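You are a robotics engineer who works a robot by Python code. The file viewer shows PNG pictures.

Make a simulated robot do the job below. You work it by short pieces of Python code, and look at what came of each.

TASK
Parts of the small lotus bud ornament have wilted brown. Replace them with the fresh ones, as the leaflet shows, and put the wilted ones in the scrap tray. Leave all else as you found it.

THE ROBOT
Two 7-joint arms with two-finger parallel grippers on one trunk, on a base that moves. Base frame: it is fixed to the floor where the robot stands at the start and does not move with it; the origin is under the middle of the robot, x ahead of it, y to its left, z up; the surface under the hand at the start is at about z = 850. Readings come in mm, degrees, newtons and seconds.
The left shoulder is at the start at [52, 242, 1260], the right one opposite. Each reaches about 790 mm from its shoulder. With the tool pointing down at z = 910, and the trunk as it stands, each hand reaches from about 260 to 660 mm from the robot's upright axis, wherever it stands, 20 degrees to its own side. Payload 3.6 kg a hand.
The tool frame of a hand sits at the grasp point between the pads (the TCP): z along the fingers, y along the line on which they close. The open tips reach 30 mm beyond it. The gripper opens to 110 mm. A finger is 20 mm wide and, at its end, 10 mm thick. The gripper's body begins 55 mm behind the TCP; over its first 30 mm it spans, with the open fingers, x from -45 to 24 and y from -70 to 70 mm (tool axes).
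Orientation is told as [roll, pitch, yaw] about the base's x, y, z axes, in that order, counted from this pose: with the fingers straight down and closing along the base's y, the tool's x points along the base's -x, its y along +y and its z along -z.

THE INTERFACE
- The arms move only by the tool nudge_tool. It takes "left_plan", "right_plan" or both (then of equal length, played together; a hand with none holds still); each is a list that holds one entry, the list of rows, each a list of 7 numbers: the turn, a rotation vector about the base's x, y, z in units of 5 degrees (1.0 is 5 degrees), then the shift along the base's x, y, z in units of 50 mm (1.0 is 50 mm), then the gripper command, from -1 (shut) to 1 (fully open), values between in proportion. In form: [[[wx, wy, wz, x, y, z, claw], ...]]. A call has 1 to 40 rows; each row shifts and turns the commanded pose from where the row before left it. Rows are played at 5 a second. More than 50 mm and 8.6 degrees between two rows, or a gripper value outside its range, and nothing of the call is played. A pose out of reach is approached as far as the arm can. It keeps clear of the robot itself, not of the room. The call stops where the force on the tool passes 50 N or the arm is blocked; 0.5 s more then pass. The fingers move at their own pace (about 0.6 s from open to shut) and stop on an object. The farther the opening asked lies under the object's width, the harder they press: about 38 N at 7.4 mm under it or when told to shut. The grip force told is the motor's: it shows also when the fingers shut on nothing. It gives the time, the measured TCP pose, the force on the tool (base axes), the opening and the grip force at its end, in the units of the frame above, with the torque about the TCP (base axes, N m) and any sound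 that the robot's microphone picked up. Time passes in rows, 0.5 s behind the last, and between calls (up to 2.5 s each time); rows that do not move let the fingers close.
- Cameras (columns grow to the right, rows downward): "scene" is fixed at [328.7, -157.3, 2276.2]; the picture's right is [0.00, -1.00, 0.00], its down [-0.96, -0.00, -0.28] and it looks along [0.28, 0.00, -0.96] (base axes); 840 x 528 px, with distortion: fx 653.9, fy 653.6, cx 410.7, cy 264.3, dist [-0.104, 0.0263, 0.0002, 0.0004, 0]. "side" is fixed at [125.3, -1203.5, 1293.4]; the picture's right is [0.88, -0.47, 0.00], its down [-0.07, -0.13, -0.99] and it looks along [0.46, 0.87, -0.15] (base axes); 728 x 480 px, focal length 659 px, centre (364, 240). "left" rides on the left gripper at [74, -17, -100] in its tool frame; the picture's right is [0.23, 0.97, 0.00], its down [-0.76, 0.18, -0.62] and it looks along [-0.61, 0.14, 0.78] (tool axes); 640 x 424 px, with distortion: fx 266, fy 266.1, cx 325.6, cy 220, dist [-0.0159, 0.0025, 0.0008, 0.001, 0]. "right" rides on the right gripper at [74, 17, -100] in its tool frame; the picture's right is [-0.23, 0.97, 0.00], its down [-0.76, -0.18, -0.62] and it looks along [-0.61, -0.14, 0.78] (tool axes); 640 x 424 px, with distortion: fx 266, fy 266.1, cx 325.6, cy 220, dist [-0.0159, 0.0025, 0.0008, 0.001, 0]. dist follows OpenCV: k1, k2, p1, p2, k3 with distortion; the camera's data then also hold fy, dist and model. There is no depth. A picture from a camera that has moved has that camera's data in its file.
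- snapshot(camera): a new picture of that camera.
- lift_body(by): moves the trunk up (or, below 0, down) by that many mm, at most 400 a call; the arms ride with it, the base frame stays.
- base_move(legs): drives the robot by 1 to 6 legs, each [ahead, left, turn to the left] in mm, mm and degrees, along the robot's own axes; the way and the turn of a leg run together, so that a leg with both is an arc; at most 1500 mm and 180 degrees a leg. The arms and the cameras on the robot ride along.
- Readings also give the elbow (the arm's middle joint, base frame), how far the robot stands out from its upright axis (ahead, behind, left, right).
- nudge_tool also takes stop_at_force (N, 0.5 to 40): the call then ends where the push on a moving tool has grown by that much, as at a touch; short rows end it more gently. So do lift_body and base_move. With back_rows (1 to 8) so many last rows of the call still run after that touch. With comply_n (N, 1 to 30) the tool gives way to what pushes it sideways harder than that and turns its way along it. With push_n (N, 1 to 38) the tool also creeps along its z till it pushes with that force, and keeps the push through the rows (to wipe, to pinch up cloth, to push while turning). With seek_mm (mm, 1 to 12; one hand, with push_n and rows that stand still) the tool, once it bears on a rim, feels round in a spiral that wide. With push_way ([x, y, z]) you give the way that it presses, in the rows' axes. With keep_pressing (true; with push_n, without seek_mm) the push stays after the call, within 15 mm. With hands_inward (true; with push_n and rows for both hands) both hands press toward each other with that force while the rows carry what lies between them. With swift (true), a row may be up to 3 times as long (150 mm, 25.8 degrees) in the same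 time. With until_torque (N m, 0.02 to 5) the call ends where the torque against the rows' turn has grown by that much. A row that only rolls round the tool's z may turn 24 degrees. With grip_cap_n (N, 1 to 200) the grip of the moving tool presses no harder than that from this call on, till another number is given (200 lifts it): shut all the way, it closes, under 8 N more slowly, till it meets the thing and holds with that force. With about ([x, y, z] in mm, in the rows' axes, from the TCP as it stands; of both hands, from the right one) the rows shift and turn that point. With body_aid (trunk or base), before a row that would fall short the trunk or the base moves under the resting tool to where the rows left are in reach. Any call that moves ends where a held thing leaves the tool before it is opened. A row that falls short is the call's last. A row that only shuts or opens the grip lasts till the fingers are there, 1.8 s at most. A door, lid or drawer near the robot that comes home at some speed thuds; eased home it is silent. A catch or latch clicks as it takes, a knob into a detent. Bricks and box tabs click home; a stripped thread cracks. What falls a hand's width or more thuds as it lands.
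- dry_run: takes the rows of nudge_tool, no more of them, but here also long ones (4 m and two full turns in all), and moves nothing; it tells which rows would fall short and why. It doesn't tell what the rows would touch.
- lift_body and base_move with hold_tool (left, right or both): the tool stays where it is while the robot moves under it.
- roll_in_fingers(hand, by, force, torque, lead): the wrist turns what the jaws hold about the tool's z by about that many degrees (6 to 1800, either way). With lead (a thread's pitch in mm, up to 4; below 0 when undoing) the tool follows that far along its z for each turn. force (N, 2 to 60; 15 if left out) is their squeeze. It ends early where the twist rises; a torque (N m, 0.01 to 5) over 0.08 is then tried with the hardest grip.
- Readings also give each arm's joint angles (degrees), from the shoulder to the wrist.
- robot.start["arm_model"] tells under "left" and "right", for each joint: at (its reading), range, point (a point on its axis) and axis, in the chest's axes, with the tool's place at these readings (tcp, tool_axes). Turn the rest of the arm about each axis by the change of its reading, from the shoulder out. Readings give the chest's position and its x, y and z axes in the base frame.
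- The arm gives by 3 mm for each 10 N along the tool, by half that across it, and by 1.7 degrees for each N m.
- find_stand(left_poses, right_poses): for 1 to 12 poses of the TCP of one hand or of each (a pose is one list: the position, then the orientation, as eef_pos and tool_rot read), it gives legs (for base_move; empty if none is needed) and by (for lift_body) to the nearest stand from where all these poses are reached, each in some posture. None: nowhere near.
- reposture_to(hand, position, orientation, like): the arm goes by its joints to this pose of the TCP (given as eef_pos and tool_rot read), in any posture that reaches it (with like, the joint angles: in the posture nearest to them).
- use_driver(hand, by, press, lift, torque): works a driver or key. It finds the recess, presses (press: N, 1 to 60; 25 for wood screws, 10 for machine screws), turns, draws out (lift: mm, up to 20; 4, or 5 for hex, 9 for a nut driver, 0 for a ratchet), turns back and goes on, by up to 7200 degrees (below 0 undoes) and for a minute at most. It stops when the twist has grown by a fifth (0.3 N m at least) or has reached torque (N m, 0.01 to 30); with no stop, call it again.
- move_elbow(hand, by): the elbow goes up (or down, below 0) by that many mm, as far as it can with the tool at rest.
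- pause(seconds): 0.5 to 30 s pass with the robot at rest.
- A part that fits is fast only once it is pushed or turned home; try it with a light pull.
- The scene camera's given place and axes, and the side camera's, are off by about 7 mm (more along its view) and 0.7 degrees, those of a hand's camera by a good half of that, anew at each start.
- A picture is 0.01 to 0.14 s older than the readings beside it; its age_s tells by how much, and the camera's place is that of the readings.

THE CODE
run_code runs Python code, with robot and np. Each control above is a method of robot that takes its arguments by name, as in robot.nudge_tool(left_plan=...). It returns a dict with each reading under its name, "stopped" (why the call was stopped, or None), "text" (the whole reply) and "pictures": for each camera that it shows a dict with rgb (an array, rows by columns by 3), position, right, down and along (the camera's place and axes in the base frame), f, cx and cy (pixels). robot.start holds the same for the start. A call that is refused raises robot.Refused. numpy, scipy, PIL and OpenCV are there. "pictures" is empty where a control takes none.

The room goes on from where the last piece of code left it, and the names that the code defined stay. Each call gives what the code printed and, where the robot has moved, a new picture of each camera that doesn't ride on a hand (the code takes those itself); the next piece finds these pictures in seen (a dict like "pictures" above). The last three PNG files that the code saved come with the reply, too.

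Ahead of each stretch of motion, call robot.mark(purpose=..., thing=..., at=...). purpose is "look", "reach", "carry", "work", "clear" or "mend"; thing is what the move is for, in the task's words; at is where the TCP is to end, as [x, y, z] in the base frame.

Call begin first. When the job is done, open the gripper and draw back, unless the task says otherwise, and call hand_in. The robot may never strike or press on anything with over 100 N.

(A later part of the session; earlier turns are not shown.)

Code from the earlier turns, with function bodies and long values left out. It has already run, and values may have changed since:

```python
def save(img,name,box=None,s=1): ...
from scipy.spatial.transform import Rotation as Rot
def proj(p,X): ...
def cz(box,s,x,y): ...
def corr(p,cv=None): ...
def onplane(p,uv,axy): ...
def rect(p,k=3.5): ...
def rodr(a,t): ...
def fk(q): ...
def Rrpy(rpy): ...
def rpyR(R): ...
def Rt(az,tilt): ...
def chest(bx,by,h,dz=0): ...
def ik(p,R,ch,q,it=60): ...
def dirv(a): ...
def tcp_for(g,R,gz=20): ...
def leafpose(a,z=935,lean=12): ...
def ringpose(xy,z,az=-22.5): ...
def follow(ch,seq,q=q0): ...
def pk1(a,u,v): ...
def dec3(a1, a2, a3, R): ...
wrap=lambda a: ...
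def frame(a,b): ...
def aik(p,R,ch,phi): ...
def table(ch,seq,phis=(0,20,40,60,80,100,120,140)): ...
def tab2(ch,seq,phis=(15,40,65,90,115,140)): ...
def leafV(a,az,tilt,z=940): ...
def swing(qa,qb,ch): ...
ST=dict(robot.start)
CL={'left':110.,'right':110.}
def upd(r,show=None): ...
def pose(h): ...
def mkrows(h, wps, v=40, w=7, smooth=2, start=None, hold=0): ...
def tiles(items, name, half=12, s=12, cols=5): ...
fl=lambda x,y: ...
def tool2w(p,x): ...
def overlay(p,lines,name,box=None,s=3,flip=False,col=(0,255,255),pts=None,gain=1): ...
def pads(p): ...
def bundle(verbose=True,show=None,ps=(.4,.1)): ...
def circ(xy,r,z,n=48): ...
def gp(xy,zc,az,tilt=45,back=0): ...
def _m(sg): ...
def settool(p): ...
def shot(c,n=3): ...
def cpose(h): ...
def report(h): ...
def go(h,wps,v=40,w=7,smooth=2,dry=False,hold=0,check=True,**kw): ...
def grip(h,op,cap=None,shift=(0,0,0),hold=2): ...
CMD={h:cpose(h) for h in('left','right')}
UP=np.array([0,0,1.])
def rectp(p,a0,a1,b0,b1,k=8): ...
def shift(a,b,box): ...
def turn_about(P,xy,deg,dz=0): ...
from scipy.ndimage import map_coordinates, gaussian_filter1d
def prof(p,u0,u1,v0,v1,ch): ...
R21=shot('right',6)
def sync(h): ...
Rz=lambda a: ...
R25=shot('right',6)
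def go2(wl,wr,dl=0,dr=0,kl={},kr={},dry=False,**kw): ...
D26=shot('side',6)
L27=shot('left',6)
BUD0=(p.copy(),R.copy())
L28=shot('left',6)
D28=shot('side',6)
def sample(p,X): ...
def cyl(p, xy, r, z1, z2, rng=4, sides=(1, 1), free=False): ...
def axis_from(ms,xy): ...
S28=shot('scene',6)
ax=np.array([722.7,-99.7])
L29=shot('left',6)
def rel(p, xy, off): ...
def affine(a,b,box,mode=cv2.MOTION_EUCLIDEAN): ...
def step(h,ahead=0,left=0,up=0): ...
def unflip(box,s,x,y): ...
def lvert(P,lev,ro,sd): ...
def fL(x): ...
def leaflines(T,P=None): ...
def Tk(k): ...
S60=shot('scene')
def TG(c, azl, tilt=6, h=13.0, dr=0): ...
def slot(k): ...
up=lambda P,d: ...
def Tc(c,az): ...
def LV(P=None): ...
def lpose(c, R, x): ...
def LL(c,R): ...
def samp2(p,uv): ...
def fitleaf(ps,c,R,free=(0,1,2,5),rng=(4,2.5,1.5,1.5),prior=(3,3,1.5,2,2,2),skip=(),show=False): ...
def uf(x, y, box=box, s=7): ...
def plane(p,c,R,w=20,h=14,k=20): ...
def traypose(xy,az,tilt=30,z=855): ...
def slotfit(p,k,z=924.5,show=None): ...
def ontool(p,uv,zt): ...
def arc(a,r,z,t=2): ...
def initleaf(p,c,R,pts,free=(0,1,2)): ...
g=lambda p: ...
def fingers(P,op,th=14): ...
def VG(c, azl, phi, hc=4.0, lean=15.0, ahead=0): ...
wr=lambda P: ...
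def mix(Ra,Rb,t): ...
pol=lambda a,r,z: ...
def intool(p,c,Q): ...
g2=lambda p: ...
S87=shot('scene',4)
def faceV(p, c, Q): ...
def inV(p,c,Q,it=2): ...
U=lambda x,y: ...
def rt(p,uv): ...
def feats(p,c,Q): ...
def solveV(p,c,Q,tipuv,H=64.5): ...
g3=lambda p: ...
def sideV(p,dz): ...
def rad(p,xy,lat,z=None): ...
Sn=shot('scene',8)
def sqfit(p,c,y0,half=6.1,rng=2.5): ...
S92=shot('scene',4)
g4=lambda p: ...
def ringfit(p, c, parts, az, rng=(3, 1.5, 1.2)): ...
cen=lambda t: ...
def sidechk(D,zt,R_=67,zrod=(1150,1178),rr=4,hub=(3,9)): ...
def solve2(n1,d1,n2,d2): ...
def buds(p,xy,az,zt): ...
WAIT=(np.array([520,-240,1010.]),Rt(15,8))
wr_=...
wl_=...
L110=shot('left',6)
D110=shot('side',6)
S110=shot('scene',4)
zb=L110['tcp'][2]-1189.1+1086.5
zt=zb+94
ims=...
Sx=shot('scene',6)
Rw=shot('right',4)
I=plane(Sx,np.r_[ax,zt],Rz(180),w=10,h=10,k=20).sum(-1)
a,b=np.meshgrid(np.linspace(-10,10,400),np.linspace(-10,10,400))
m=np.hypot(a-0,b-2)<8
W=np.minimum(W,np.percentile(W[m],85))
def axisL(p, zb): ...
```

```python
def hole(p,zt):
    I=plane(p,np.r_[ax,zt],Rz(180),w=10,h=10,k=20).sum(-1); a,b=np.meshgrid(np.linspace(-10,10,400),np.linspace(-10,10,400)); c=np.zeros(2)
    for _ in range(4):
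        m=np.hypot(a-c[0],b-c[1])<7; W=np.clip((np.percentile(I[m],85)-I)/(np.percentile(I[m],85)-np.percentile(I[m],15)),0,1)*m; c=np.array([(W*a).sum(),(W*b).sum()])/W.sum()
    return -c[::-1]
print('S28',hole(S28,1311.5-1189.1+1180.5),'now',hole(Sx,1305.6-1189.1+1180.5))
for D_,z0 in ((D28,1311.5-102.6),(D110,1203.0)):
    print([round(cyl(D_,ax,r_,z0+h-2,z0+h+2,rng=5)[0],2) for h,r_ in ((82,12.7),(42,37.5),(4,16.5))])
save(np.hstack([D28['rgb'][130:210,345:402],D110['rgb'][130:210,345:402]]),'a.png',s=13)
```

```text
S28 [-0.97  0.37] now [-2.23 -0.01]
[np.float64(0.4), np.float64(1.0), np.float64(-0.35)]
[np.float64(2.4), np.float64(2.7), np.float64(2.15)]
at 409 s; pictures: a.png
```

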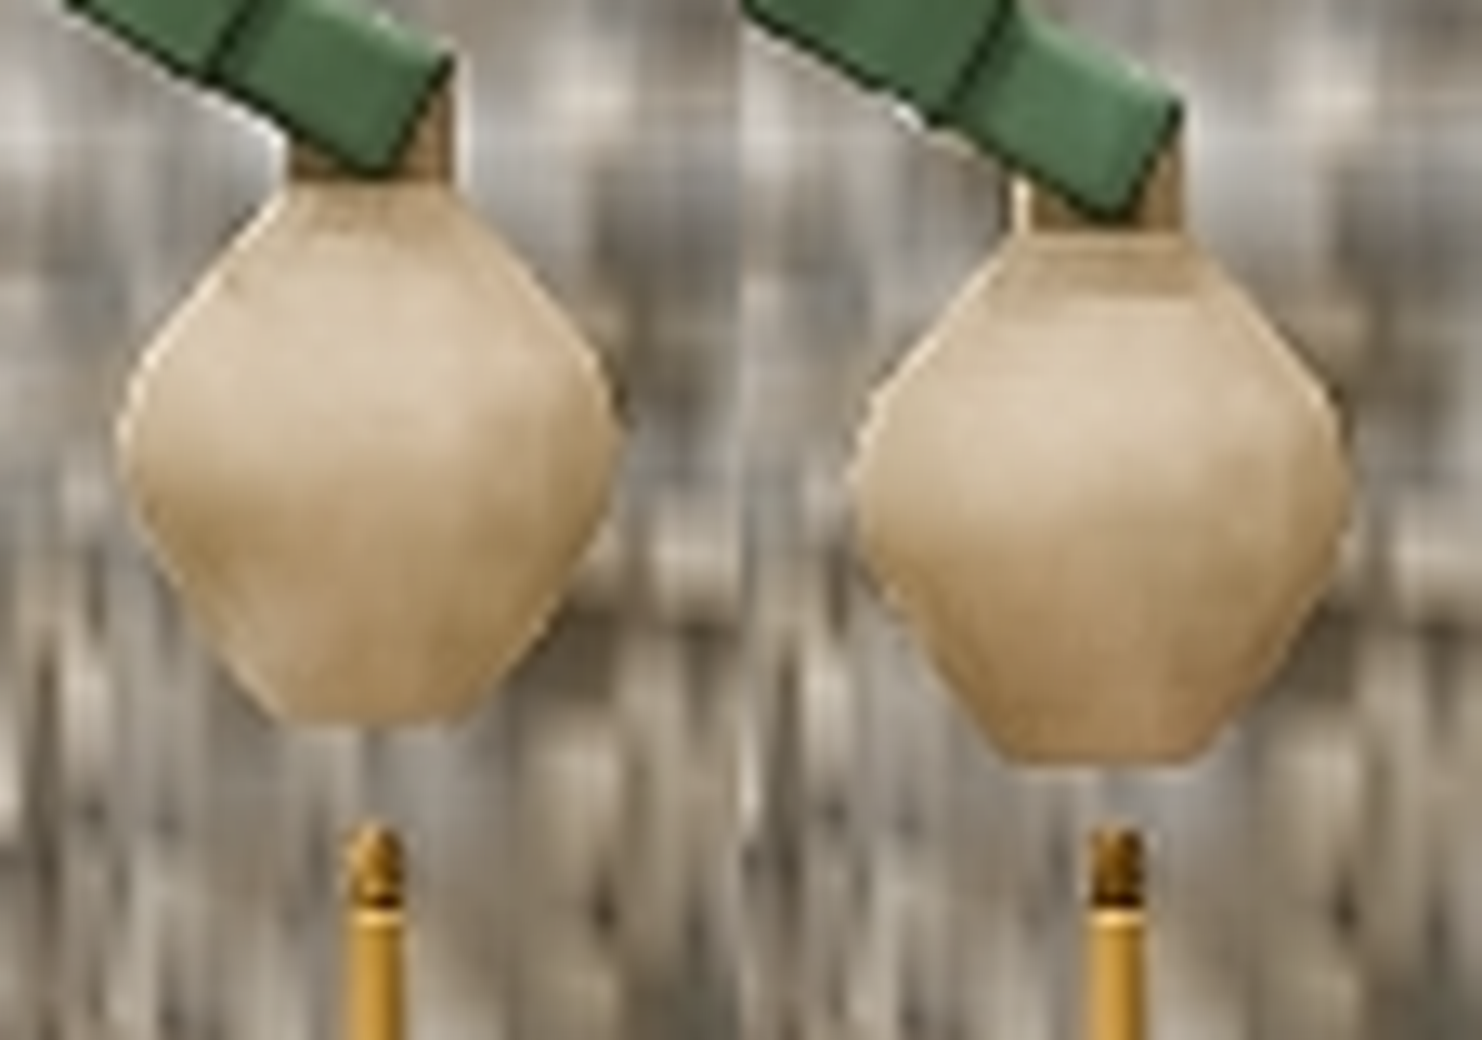

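```python
p,R=CMD['left']; p1=p+np.array([2.7,0.45,-4])
robot.mark(purpose='work',thing='lotus bud',at=BUD0[0].tolist())
end=np.r_[p1[:2]+[-0.8,-0.2],1183.5]
r=go('left',[(p1,R,None,2.5),(p1-12*UP,R,None,2.4),(end+12*UP,R,None,5),(end,R,None,3)],smooth=0,stop_at_force=3)
L111=shot('left',4); D111=shot('side',6)
save(np.hstack([L27['rgb'][::-1,::-1][140:424,130:500],L111['rgb'][::-1,::-1][140:424,130:500]]),'a.png',s=2.3)
save(np.hstack([D26['rgb'][160:270,335:410],D111['rgb'][160:270,335:410]]),'b.png',s=9)
```

```text
t=415.6 stop=stopped in row 28 (left hand): the force on the tool changed by as much as was asked; the commanded pose now lies on the row's line, as far along as the tool got left p=[706.4, -88.4, 1196.5] rot=[0.2, -59.8, -29.7] F=[-2.9, 0.8, -1.7] T=[0.07, 0.04, 0.02] open=24.4 grip=18.5
   q=[101.0, -12.0, -90.0, 58.0, -141.0, 52.0, -143.0] elbow=[404.8, 235.4, 1280.5] chest=[112.1, 43.4, 1255.7]
   > left joints allow a turn about the tool's z of: [50.0, -330.0]
   > stopped in row 28 (left hand): the force on the tool changed by as much as was asked; the commanded pose now lies on the row's line, as far along as the tool got
   cam pose [ 708.12  -90.19 1194.79] [ -0.12 -59.81 -29.53] cam-cmd [0. 0. 0.] [0. 0. 0.] read-cam(tool) [-0.28  0.71 -2.92]
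at 416 s; pictures: scene, side, a.png, b.png
```

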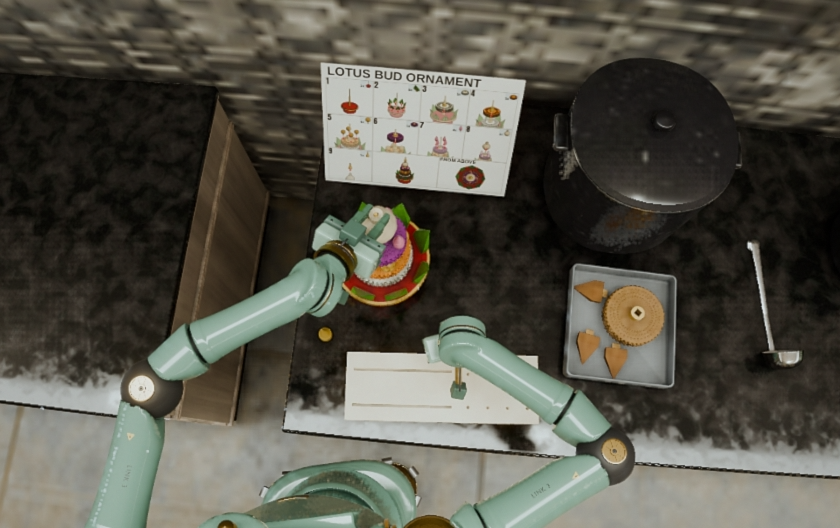

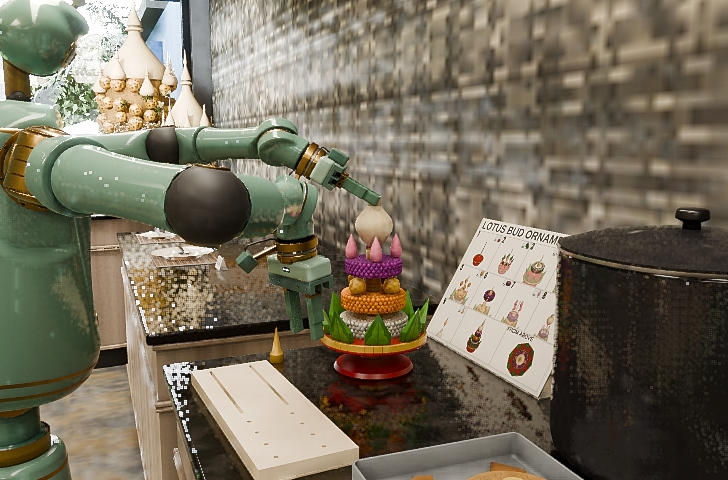

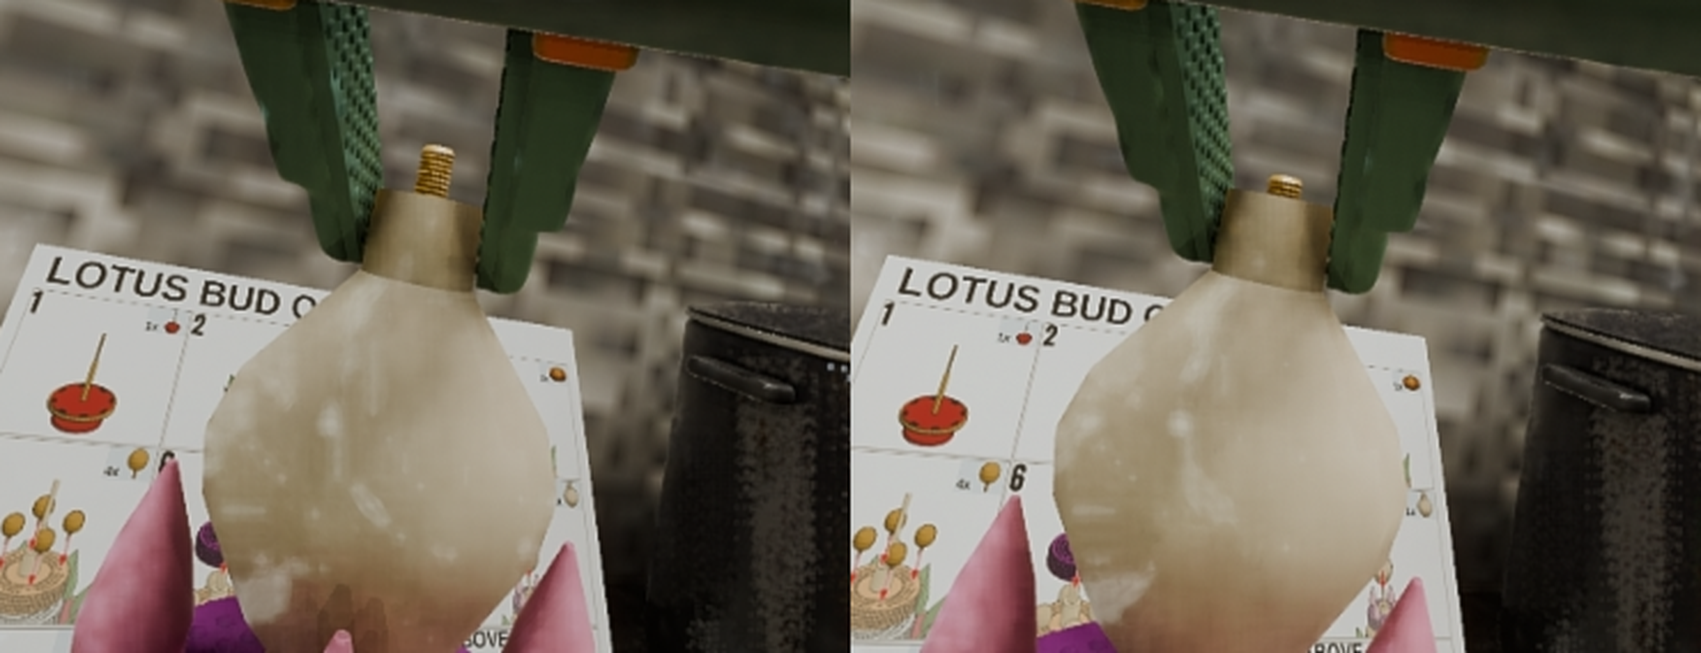

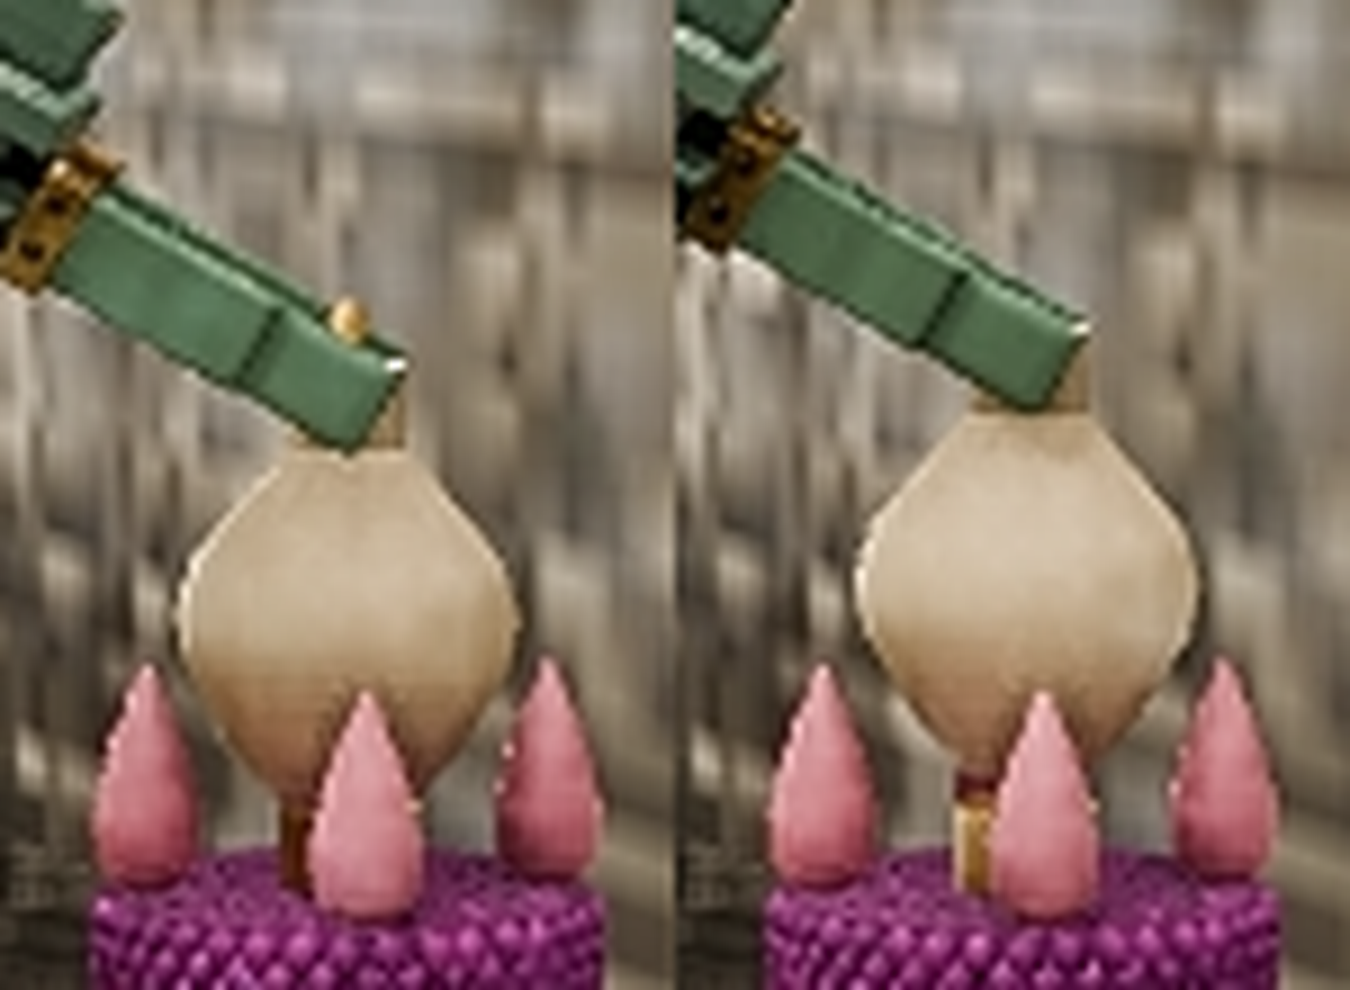

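```python
sync('left'); p,R=CMD['left']
p1=p+np.array([-0.7,0.2,-1.5])
r=go('left',[(p1,R,None,1.5),(p1-9*UP,R,None,2)],smooth=0,stop_at_force=4)
L112=shot('left',4); D112=shot('side',6)
save(np.hstack([L27['rgb'][::-1,::-1][140:424,130:500],L112['rgb'][::-1,::-1][140:424,130:500]]),'a.png',s=2.3)
save(np.hstack([D26['rgb'][160:270,335:410],D112['rgb'][160:270,335:410]]),'b.png',s=9)
```

```text
t=417.7 stop=stopped in row 6 (left hand): the force on the tool changed by as much as was asked; the commanded pose now lies on the row's line, as far along as the tool got left p=[704.9, -88.8, 1188.6] rot=[0.0, -59.8, -29.7] F=[-0.3, 0.3, -1.0] T=[-0.01, 0.04, -0.04] open=24.4 grip=18.6
   q=[100.0, -12.0, -91.0, 59.0, -142.0, 52.0, -142.0] elbow=[406.3, 239.4, 1277.7] chest=[112.3, 43.3, 1255.7]
   > left joints allow a turn about the tool's z of: [60.0, -330.0]
   > stopped in row 6 (left hand): the force on the tool changed by as much as was asked; the commanded pose now lies on the row's line, as far along as the tool got
   cam pose [ 706.71  -90.56 1187.98] [ -0.19 -59.89 -29.46] cam-cmd [0. 0. 0.] [0. 0. 0.] read-cam(tool) [ 0.68  0.64 -2.43]
at 418 s; pictures: scene, side, a.png, b.png
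```

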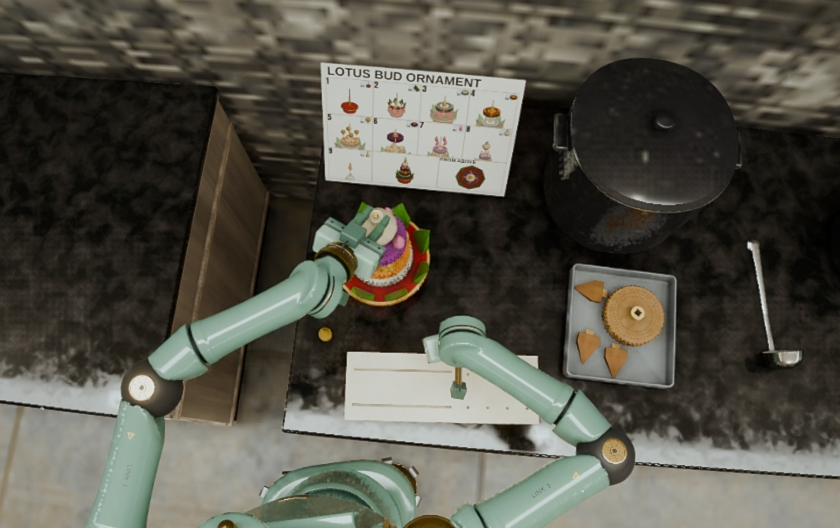

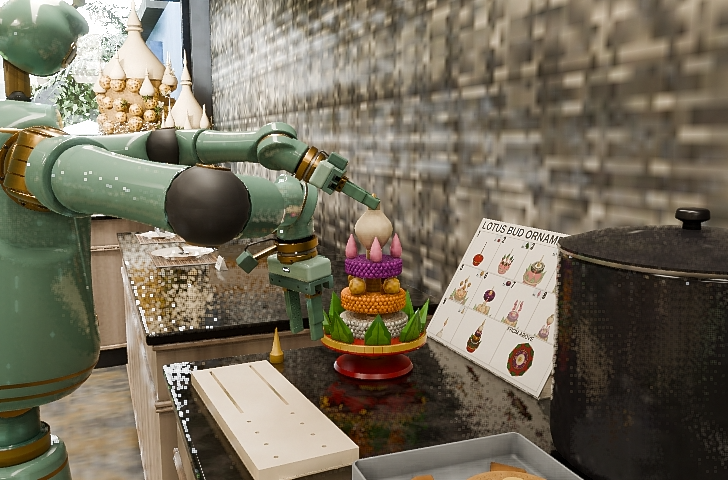

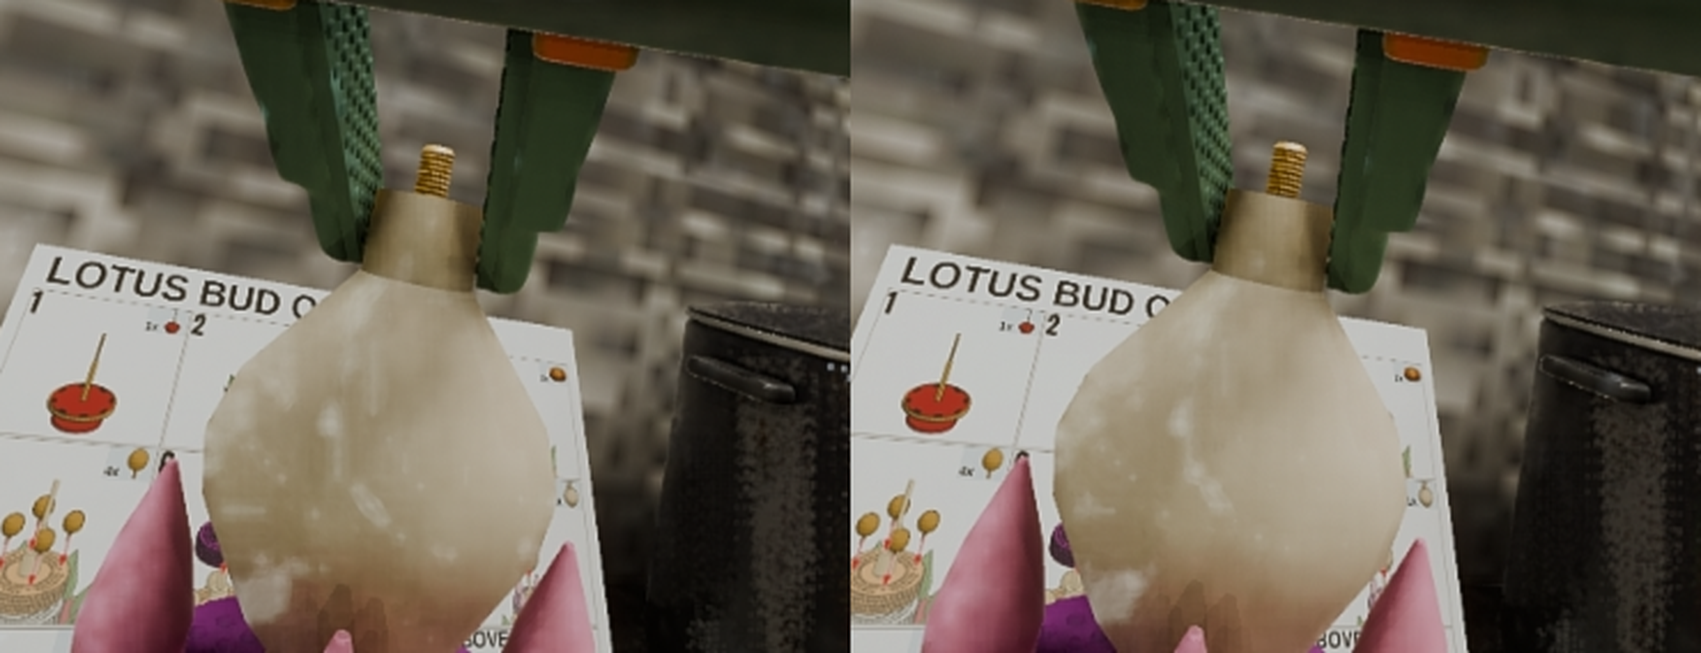

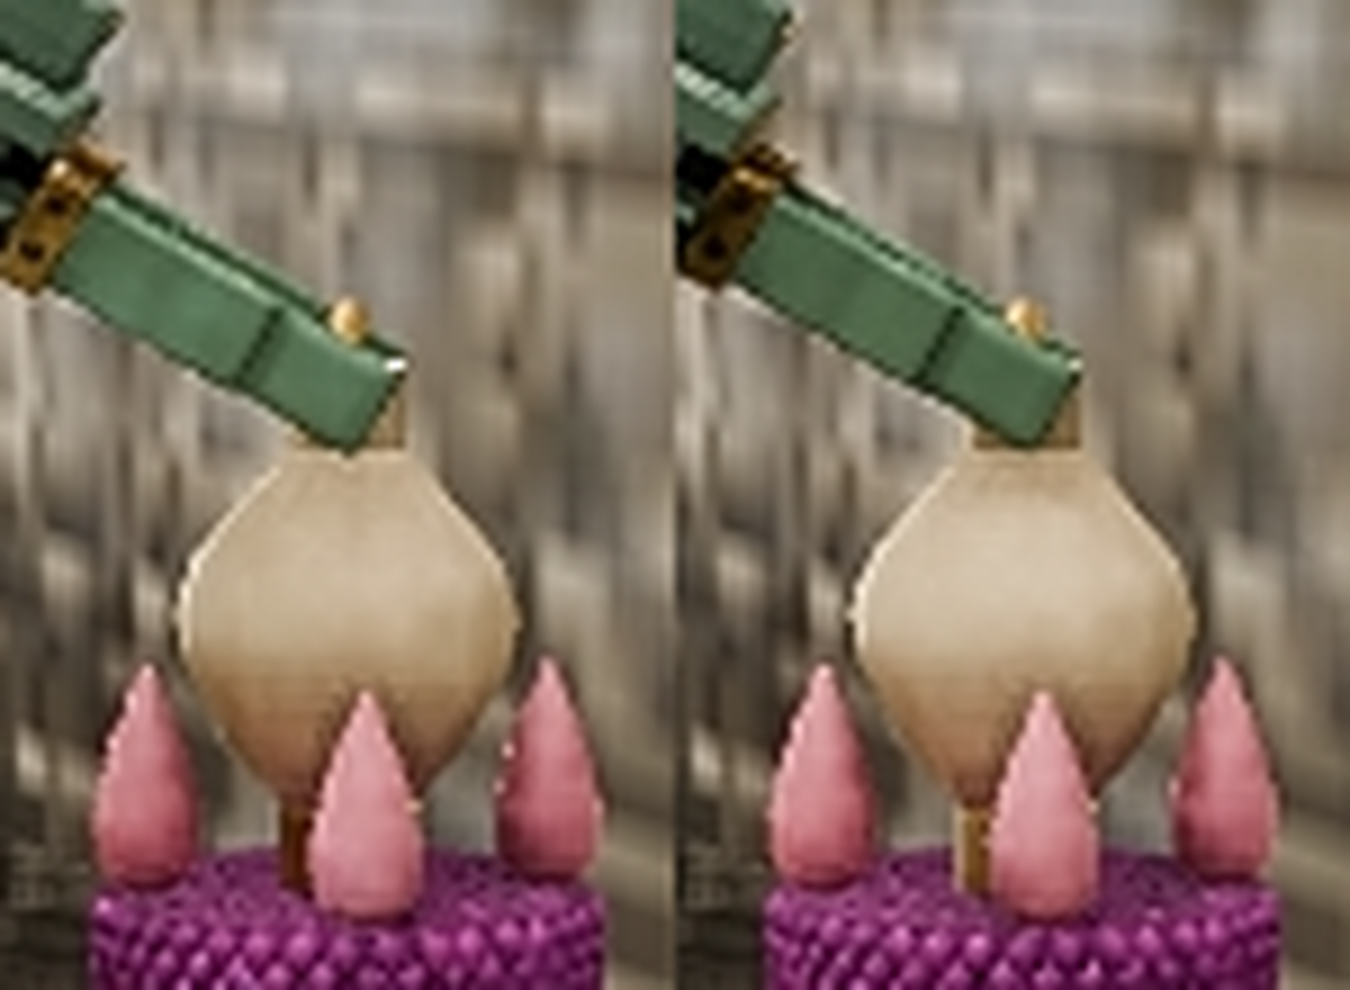

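```python
sync('left'); pl,Rl=CMD['left']
LW=(np.array([555,215,1268.]),Rt(-42,60))
SP=np.array([565.2,25.0,882.2]); RS=Rt(60,0)
wl_=[(pl-25*Rl[:,2],Rl,45,15),(pl-62*Rl[:,2],Rl,45,30),(np.array([615,40,1255]),Rt(-33,60),45,42),(*LW,45,42)]
wr_=[(np.array([535,-90,1000]),Rt(38,3),44,40),(SP+np.array([-6,-22,95]),Rt(57,0),44,35),(SP+62*UP,RS,44,22),(SP+22*UP,RS,42,15)]
CL['left']=45; go2(wl_,wr_,dr=8,dry=True); CL['left']=0
robot.mark(purpose='clear',thing='lotus bud',at=LW[0].tolist())
grip('left',45,hold=0)
robot.mark(purpose='reach',thing='gold spire',at=SP.tolist())
r=go2(wl_,wr_,dr=8)
R113=shot('right',6); L113=shot('left',6); D113=shot('side',6)
overlay(R113,[circ(SP[:2],14,z) for z in(849.7,866.7)]+pads(R113)+[np.array([[*SP[:2],866],[*SP[:2],921]])],'a.png',(245,100,405,260),6,flip=True,gain=1.3)
save(L113['rgb'][::-1,::-1],'b.png',s=2)
```

```text
DRY 22 every row is in reach
t=418.3 stop=None left p=[705.2, -88.3, 1188.4] rot=[-0.1, -59.8, -29.6] F=[-0.8, -0.7, -0.6] T=[0.02, -0.01, 0.01] open=45.5 grip=0.1
   q=[100.0, -12.0, -91.0, 59.0, -142.0, 52.0, -142.0] elbow=[406.3, 239.4, 1277.7] chest=[112.3, 43.2, 1255.7]
   > left joints allow a turn about the tool's z of: [60.0, -330.0]
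   cam pose [ 707.03  -90.15 1187.76] [ -0.24 -59.85 -29.41] cam-cmd [ 1.22 -0.47 -0.52] [-0.06  0.04  0.04] read-cam(tool) [ 0.71  0.71 -2.49]
t=423.2 stop=None left p=[553.1, 215.0, 1268.3] rot=[0.3, -60.3, -42.3] F=[-0.5, -0.1, 0.0] T=[-0.02, 0.01, 0.0] open=45.5 grip=0.1
   q=[109.0, 55.0, -84.0, 120.0, -109.0, 50.0, -170.0] elbow=[261.1, 551.5, 1302.6] chest=[112.8, 44.1, 1254.8]
   > left joints allow a turn about the tool's z of: [0.0, -360.0]
   > right joints allow a turn about the tool's z of: [130.0, -210.0]
t=423.2 stop=None right p=[564.6, 26.5, 905.7] rot=[0.2, 0.3, 59.8] F=[-0.2, -0.2, -0.3] T=[0.0, -0.03, 0.02] open=41.8 grip=0.0
   q=[71.0, 21.0, -84.0, 85.0, 100.0, -103.0, 45.0] elbow=[452.2, -237.1, 1132.7] chest=[112.8, 44.1, 1254.8]
   > left joints allow a turn about the tool's z of: [0.0, -360.0]
   > right joints allow a turn about the tool's z of: [130.0, -210.0]
   cam pose [ 553.17  214.22 1267.73] [  0.36 -60.25 -42.56] cam-cmd [-1.83 -0.78 -0.27] [-0.04 -0.31 -0.25] read-cam(tool) [-0.21  0.53 -0.78]
   cam pose [564.16  27.79 904.62] [ 0.15  0.41 59.73] cam-cmd [-1.04  2.79  0.42] [-0.28  0.34 -0.27] read-cam(tool) [ 0.9  -1.03 -1.07]
at 423 s; pictures: scene, side, a.png, b.png
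```

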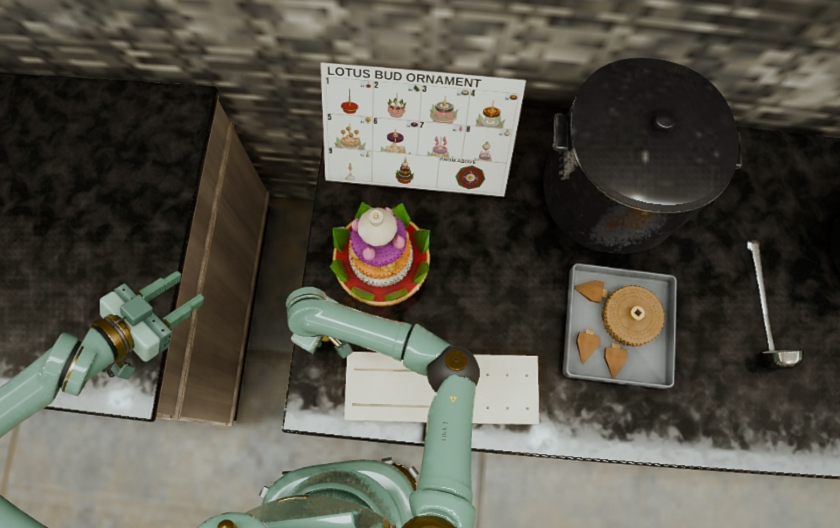

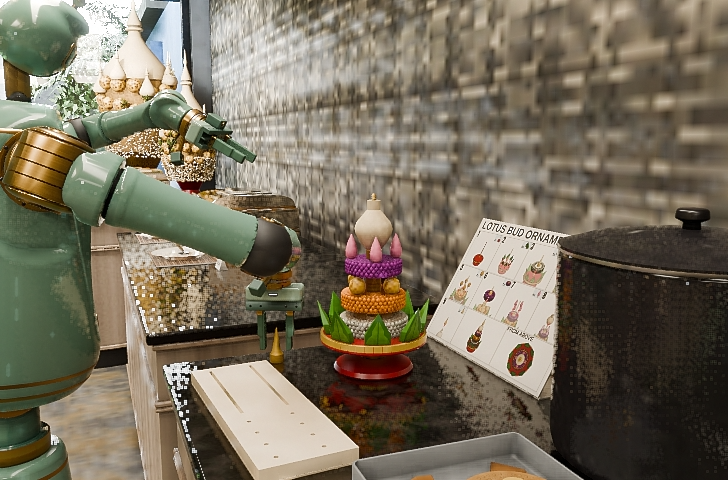

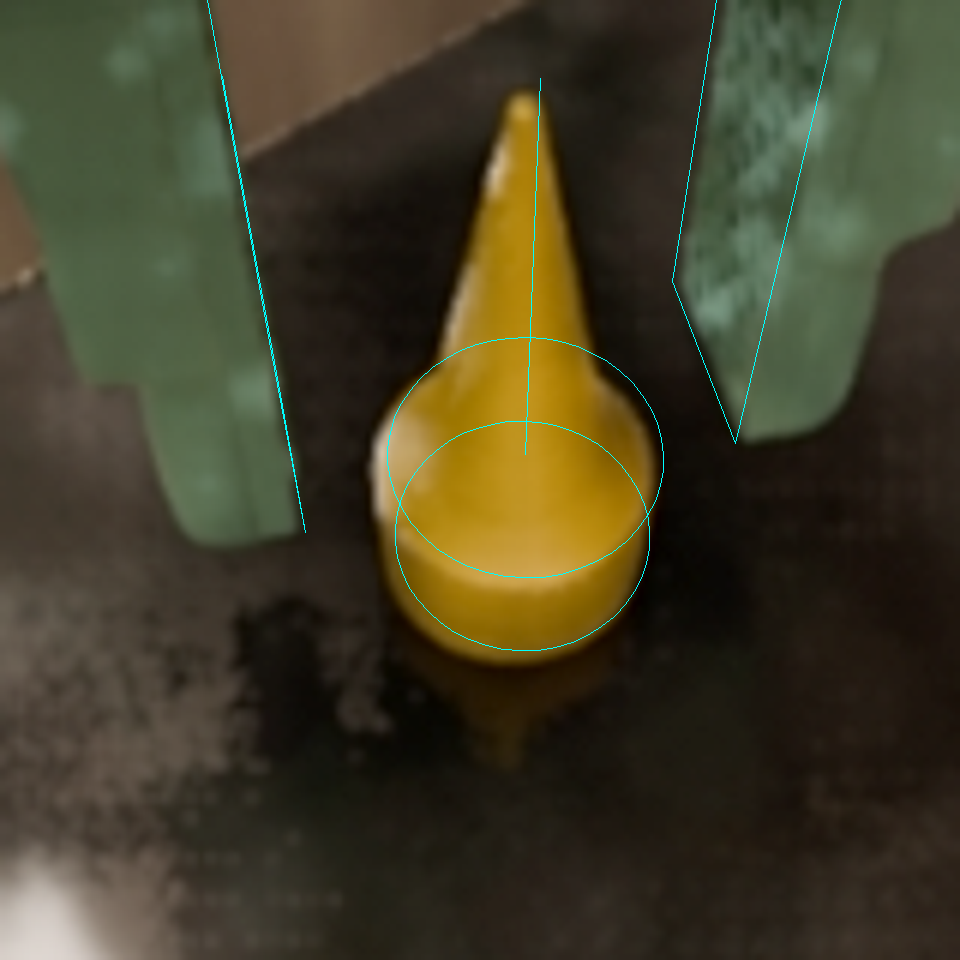

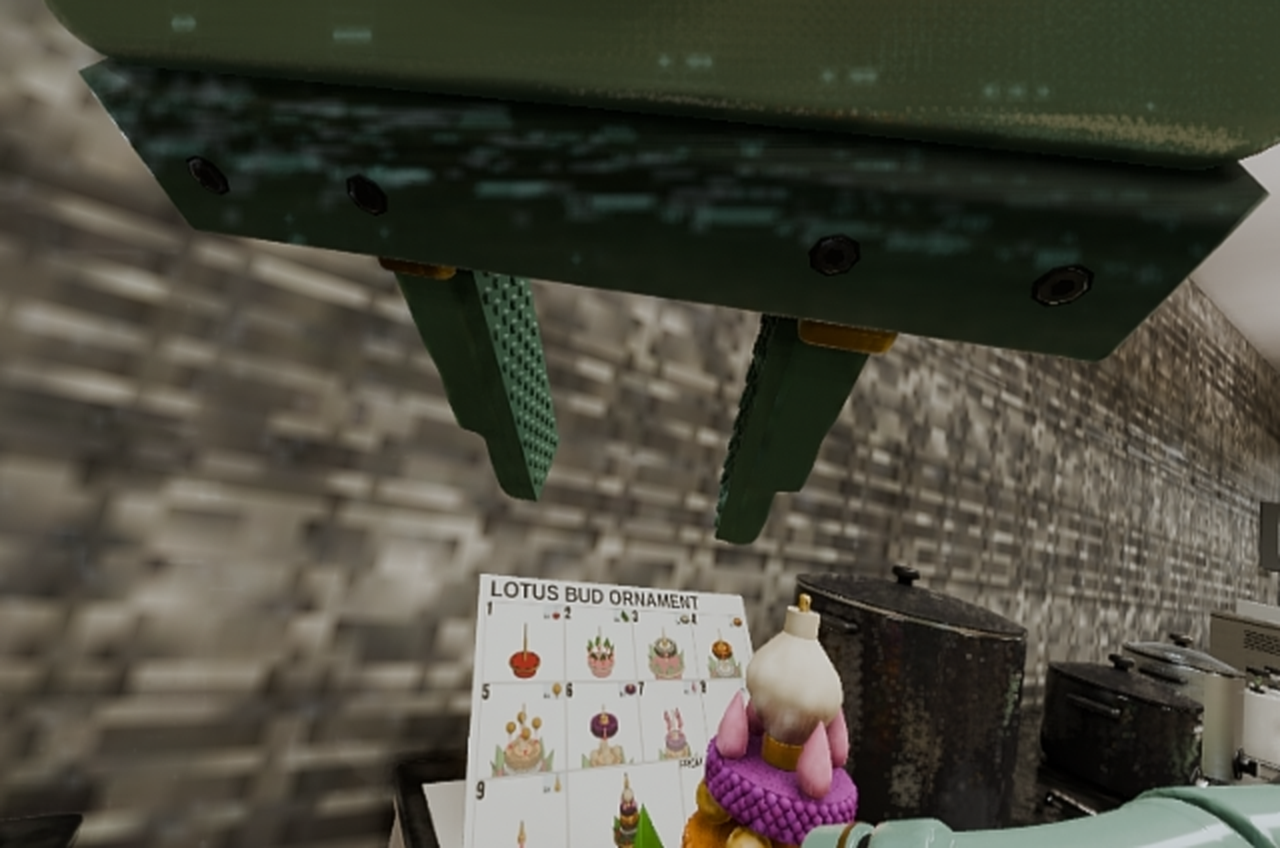

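```python
def spfit(p,c,az,fixz=None):
    c=ringfit(p,c,[(14.15,0,105,255),(14.15,16.8,55,100),(14.15,16.8,-100,-55)],az,rng=(3,1.5,1.2))
    q=corr(p)
    if fixz is not None: o=q['position']; c=o+(c-o)*(fixz-o[2])/(c[2]-o[2])
    print('   in tool',p['R'].T@(c-p['tcp']),c); return c
c=spfit(R113,np.array([563.7,24.7,849.7]),60); c113=spfit(R113,c,60,849.7)
overlay(R113,[circ(c113[:2],14.15,z) for z in(849.7,866.5)]+[np.array([[*c113[:2],866],[*c113[:2],920]])],'a.png',(275,120,365,260),7,flip=True,gain=1.3)
for k in ('R19','R20','R21','R22','R23','R24','R25'):
    p_=globals()[k]; print(k,p_['tcp'],rpyR(p_['R']),p_['open'])
```

```text
centre [564.   25.5 848.2] ahead,left,up [  7.24  -1.12 -26.96] n 58 med 0.1
   in tool [ 1.66 -1.16 56.4 ] [563.98  25.5  848.23]
  centre [564.   25.5 848.3] ahead,left,up [  7.22  -1.12 -26.93] n 58 med 0.1
   in tool [ 2.41 -0.95 54.94] [563.44  24.97 849.7 ]
R19 [ 721.38  -96.83 1205.69] [  0.08 -46.39  94.89] 27.0
R20 [ 723.51  -97.16 1209.43] [-0.14  0.47  0.15] 41.8
R21 [ 720.58  -98.72 1212.5 ] [-0.2  -0.03  0.11] 35.5
R22 [ 719.3   -98.13 1216.43] [  -0.34    0.37 -179.51] 42.2
R23 [ 721.14  -99.34 1224.13] [  -0.44    0.94 -108.99] 27.2
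R24 [563.67  26.24 887.3 ] [-0.37  1.18 59.94] 27.2
R25 [564.58  25.56 882.32] [-0.4   1.1  60.07] 27.2
at 423 s; pictures: a.png
```

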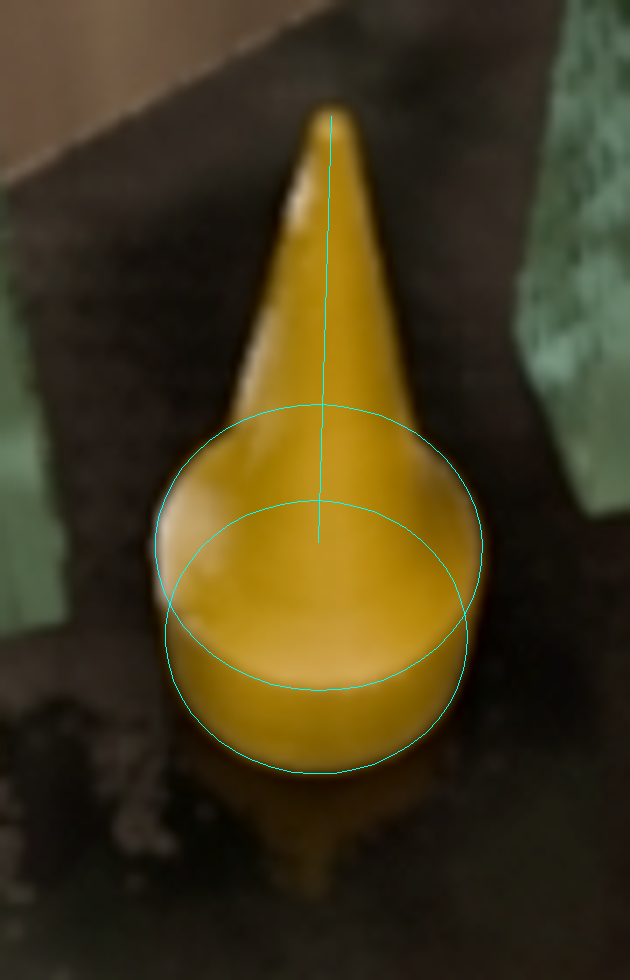

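```python
p,R=CMD['right']
R2=Rot.from_rotvec(np.radians([0.22,-0.28,0])).as_matrix()@R
r=go('right',[(p+np.array([-0.4,-2.5,-10]),R2,39),(p+np.array([-0.4,-2.5,-22.8]),R2,36)],v=6,smooth=0,stop_at_force=3)
R114=shot('right',6)
c=spfit(R114,c113,60); c114=spfit(R114,c,60,849.7)
for k in ('R21','R25'):
    p_=globals()[k]; az=rpyR(p_['R'])[2]; print(k); spfit(p_,p_['tcp']+p_['R']@np.array([0,0,32]),az)
g5=lambda p:(255*(p['rgb']/255)**0.75)[::-1,::-1][140:290,260:385]
save(np.hstack([g5(R21),g5(R25),g5(R114)]),'a.png',s=4.5)
```

```text
t=424.6 stop=None right p=[565.3, 23.6, 882.8] rot=[0.0, 0.0, 59.7] F=[-1.6, 0.2, 0.3] T=[0.0, -0.04, -0.04] open=35.7 grip=0.0
   q=[68.0, 21.0, -84.0, 84.0, 96.0, -100.0, 42.0] elbow=[444.9, -236.5, 1118.3] chest=[112.8, 44.2, 1254.7]
   > right joints allow a turn about the tool's z of: [130.0, -210.0]
   cam pose [563.6   24.14 881.56] [-0.19 -0.08 59.74] cam-cmd [-1.2   1.64  0.16] [-0.25  0.08 -0.26] read-cam(tool) [-0.39 -1.74 -1.24]
  centre [564.6  25.5 847.2] ahead,left,up [10.77 -0.15 -4.84] n 58 med 0.08
   in tool [-1.67 -0.08 34.36] [564.63  25.52 847.2 ]
  centre [564.6  25.5 847.2] ahead,left,up [10.78 -0.15 -4.87] n 58 med 0.09
   in tool [-0.12  0.31 31.85] [563.51  24.38 849.7 ]
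R21
  centre [ 723.2  -99.2 1177. ] ahead,left,up [11.72 -0.38 -6.01] n 57 med 0.09
   in tool [-2.62 -0.36 35.52] [ 723.22  -99.2  1176.98]
R25
  centre [565.6  25.6 846.9] ahead,left,up [10.22 -0.62 -6.08] n 52 med 0.11
   in tool [-1.23 -0.58 35.39] [565.57  25.62 846.92]
at 425 s; pictures: scene, side, a.png
```

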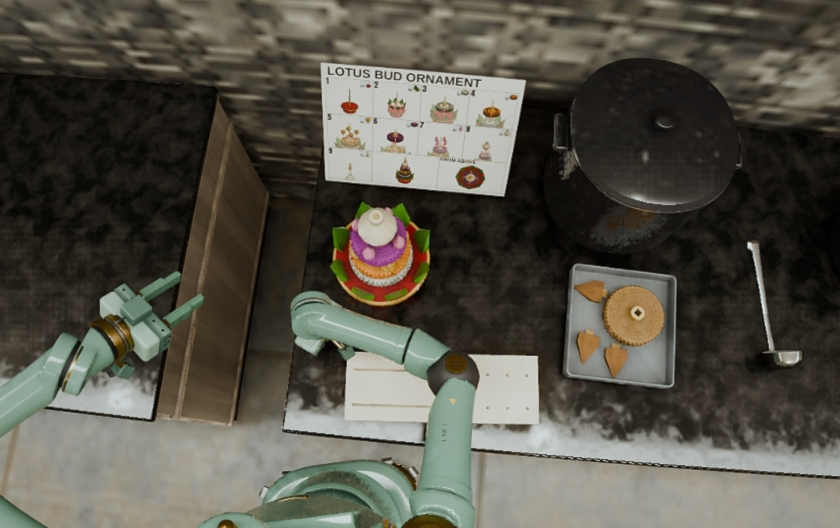

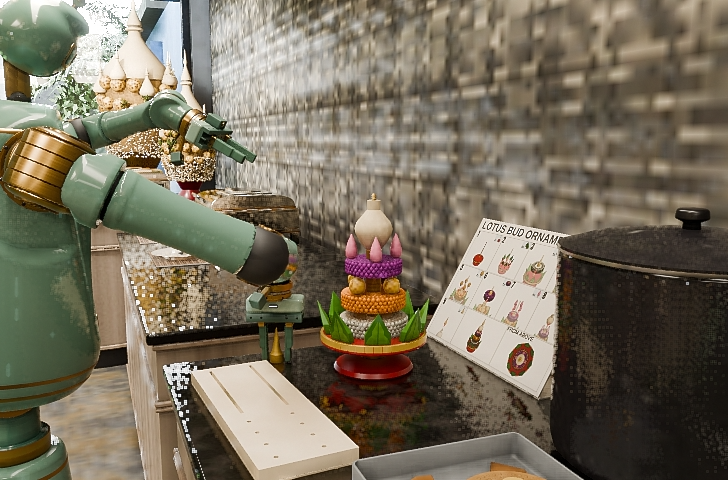

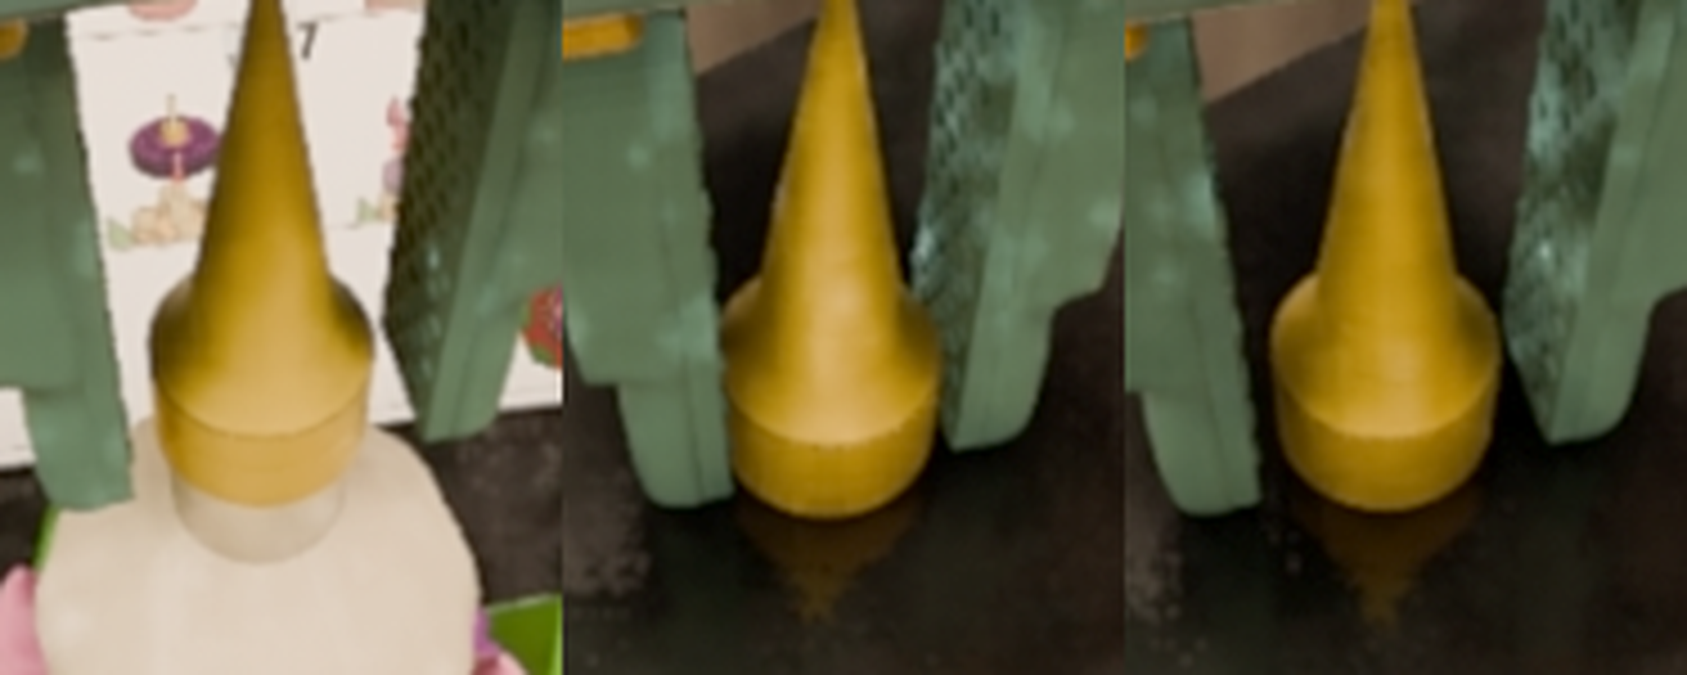

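```python
r=grip('right',0,cap=15,hold=2)
assert 25<ST['right_opening']<29
R115=shot('right',6); c=spfit(R115,c114,60,849.7)
p,R=CMD['right']; RS=Rt(60,0)
TOP=np.array([722.3,-99.4,1238.0])
wps=[(p+25*UP,R,None,12),(np.array([568,20,1000]),RS,None,40),(np.array([600,-8,1170]),RS,None,45),(np.array([655,-50,1258]),RS,None,42),(TOP+np.array([-10,8,22]),RS,None,30),(TOP+12*UP,RS,None,14),(TOP,RS,None,8)]
tr=go('right',wps,dry=True)
print([(round(t[2]-32.5),round(np.linalg.norm(t[:2]-ax))) for t in tr])
robot.mark(purpose='carry',thing='gold spire',at=[722.3,-99.4,1219.0])
r=go('right',wps)
R116=shot('right',6); L116=shot('left',8); D116=shot('side',8)
zb=R116['tcp'][2]-32.5
for nm,p_ in (('L',L116),('D',D116)):
    print(nm,'neck',cyl(p_,ax,13,1166,1176),'\n  rod',cyl(p_,ax,4,1184,1191),'\n  collar',cyl(p_,ax,14.1,zb+1,zb+4))
uv=proj(corr(L116),[[*ax,1200]])[0].astype(int)
save(L116['rgb'][uv[1]-35:uv[1]+35,uv[0]-35:uv[0]+35][::-1,::-1],'a.png',s=13)
save(D116['rgb'],'b.png',(345,155,405,220),14)
save(g5(R116),'c.png',s=6)
```

```text
t=425.7 stop=None right p=[565.1, 24.5, 882.4] rot=[0.1, 0.0, 59.7] F=[-0.1, 0.2, -0.4] T=[-0.02, 0.01, -0.02] open=26.9 grip=15.0
   q=[68.0, 21.0, -84.0, 83.0, 96.0, -100.0, 42.0] elbow=[447.6, -232.5, 1118.4] chest=[112.9, 44.1, 1254.7]
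   > right joints allow a turn about the tool's z of: [130.0, -210.0]
   cam pose [562.28  24.55 882.52] [ 0.06  0.12 59.51] cam-cmd [-2.52  2.05  1.12] [-0.29  0.39 -0.49] read-cam(tool) [-1.39 -2.46  0.12]
  centre [564.7  26.7 845.1] ahead,left,up [12.25 -1.16 -7.99] n 55 med 0.18
   in tool [-0.34 -0.32 32.82] [562.66  24.63 849.7 ]
DRY 19 every row is in reach
[(852, 200), (860, 200), (876, 199), (904, 198), (941, 196), (980, 191), (1021, 182), (1062, 172), (1103, 162), (1140, 146), (1174, 125), (1203, 100), (1222, 74), (1227, 46), (1226, 22), (1221, 6), (1213, 1), (1208, 1), (1206, 1)]
t=429.8 stop=None right p=[722.2, -99.1, 1237.6] rot=[0.0, 0.0, 59.7] F=[-0.4, -0.2, -0.9] T=[-0.01, 0.02, -0.01] open=26.9 grip=14.8
   q=[110.0, 15.0, -80.0, 35.0, 141.0, -141.0, 24.0] elbow=[467.5, -205.5, 1335.4] chest=[113.0, 44.1, 1254.9]
   > right joints allow a turn about the tool's z of: [160.0, -210.0]
   cam pose [ 720.9   -97.84 1237.79] [-0.09  0.1  59.63] cam-cmd [-1.4   1.56 -0.21] [-0.14 -0.03 -0.37] read-cam(tool) [ 0.43 -1.76  0.2 ]
L neck (np.float64(-2.2499999999997478), array([0.82, 0.57]), np.float64(12.545124537383622)) 
  rod (np.float64(-1.9000000000000323), array([0.82, 0.57]), np.float64(4.099849230720732)) 
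  collar (np.float64(-2.9499999999997435), array([0.82, 0.57]), np.float64(15.342984689594726))
D neck (np.float64(2.650000000000322), array([-0.88,  0.48]), np.float64(11.849367226824983)) 
  rod (np.float64(-1.2000000000000348), array([-0.88,  0.48]), np.float64(3.0999843283694752)) 
  collar (np.float64(0.7000000000003084), array([-0.88,  0.48]), np.float64(14.399095422527651))
at 430 s; pictures: scene, side, a.png, b.png, c.png
```

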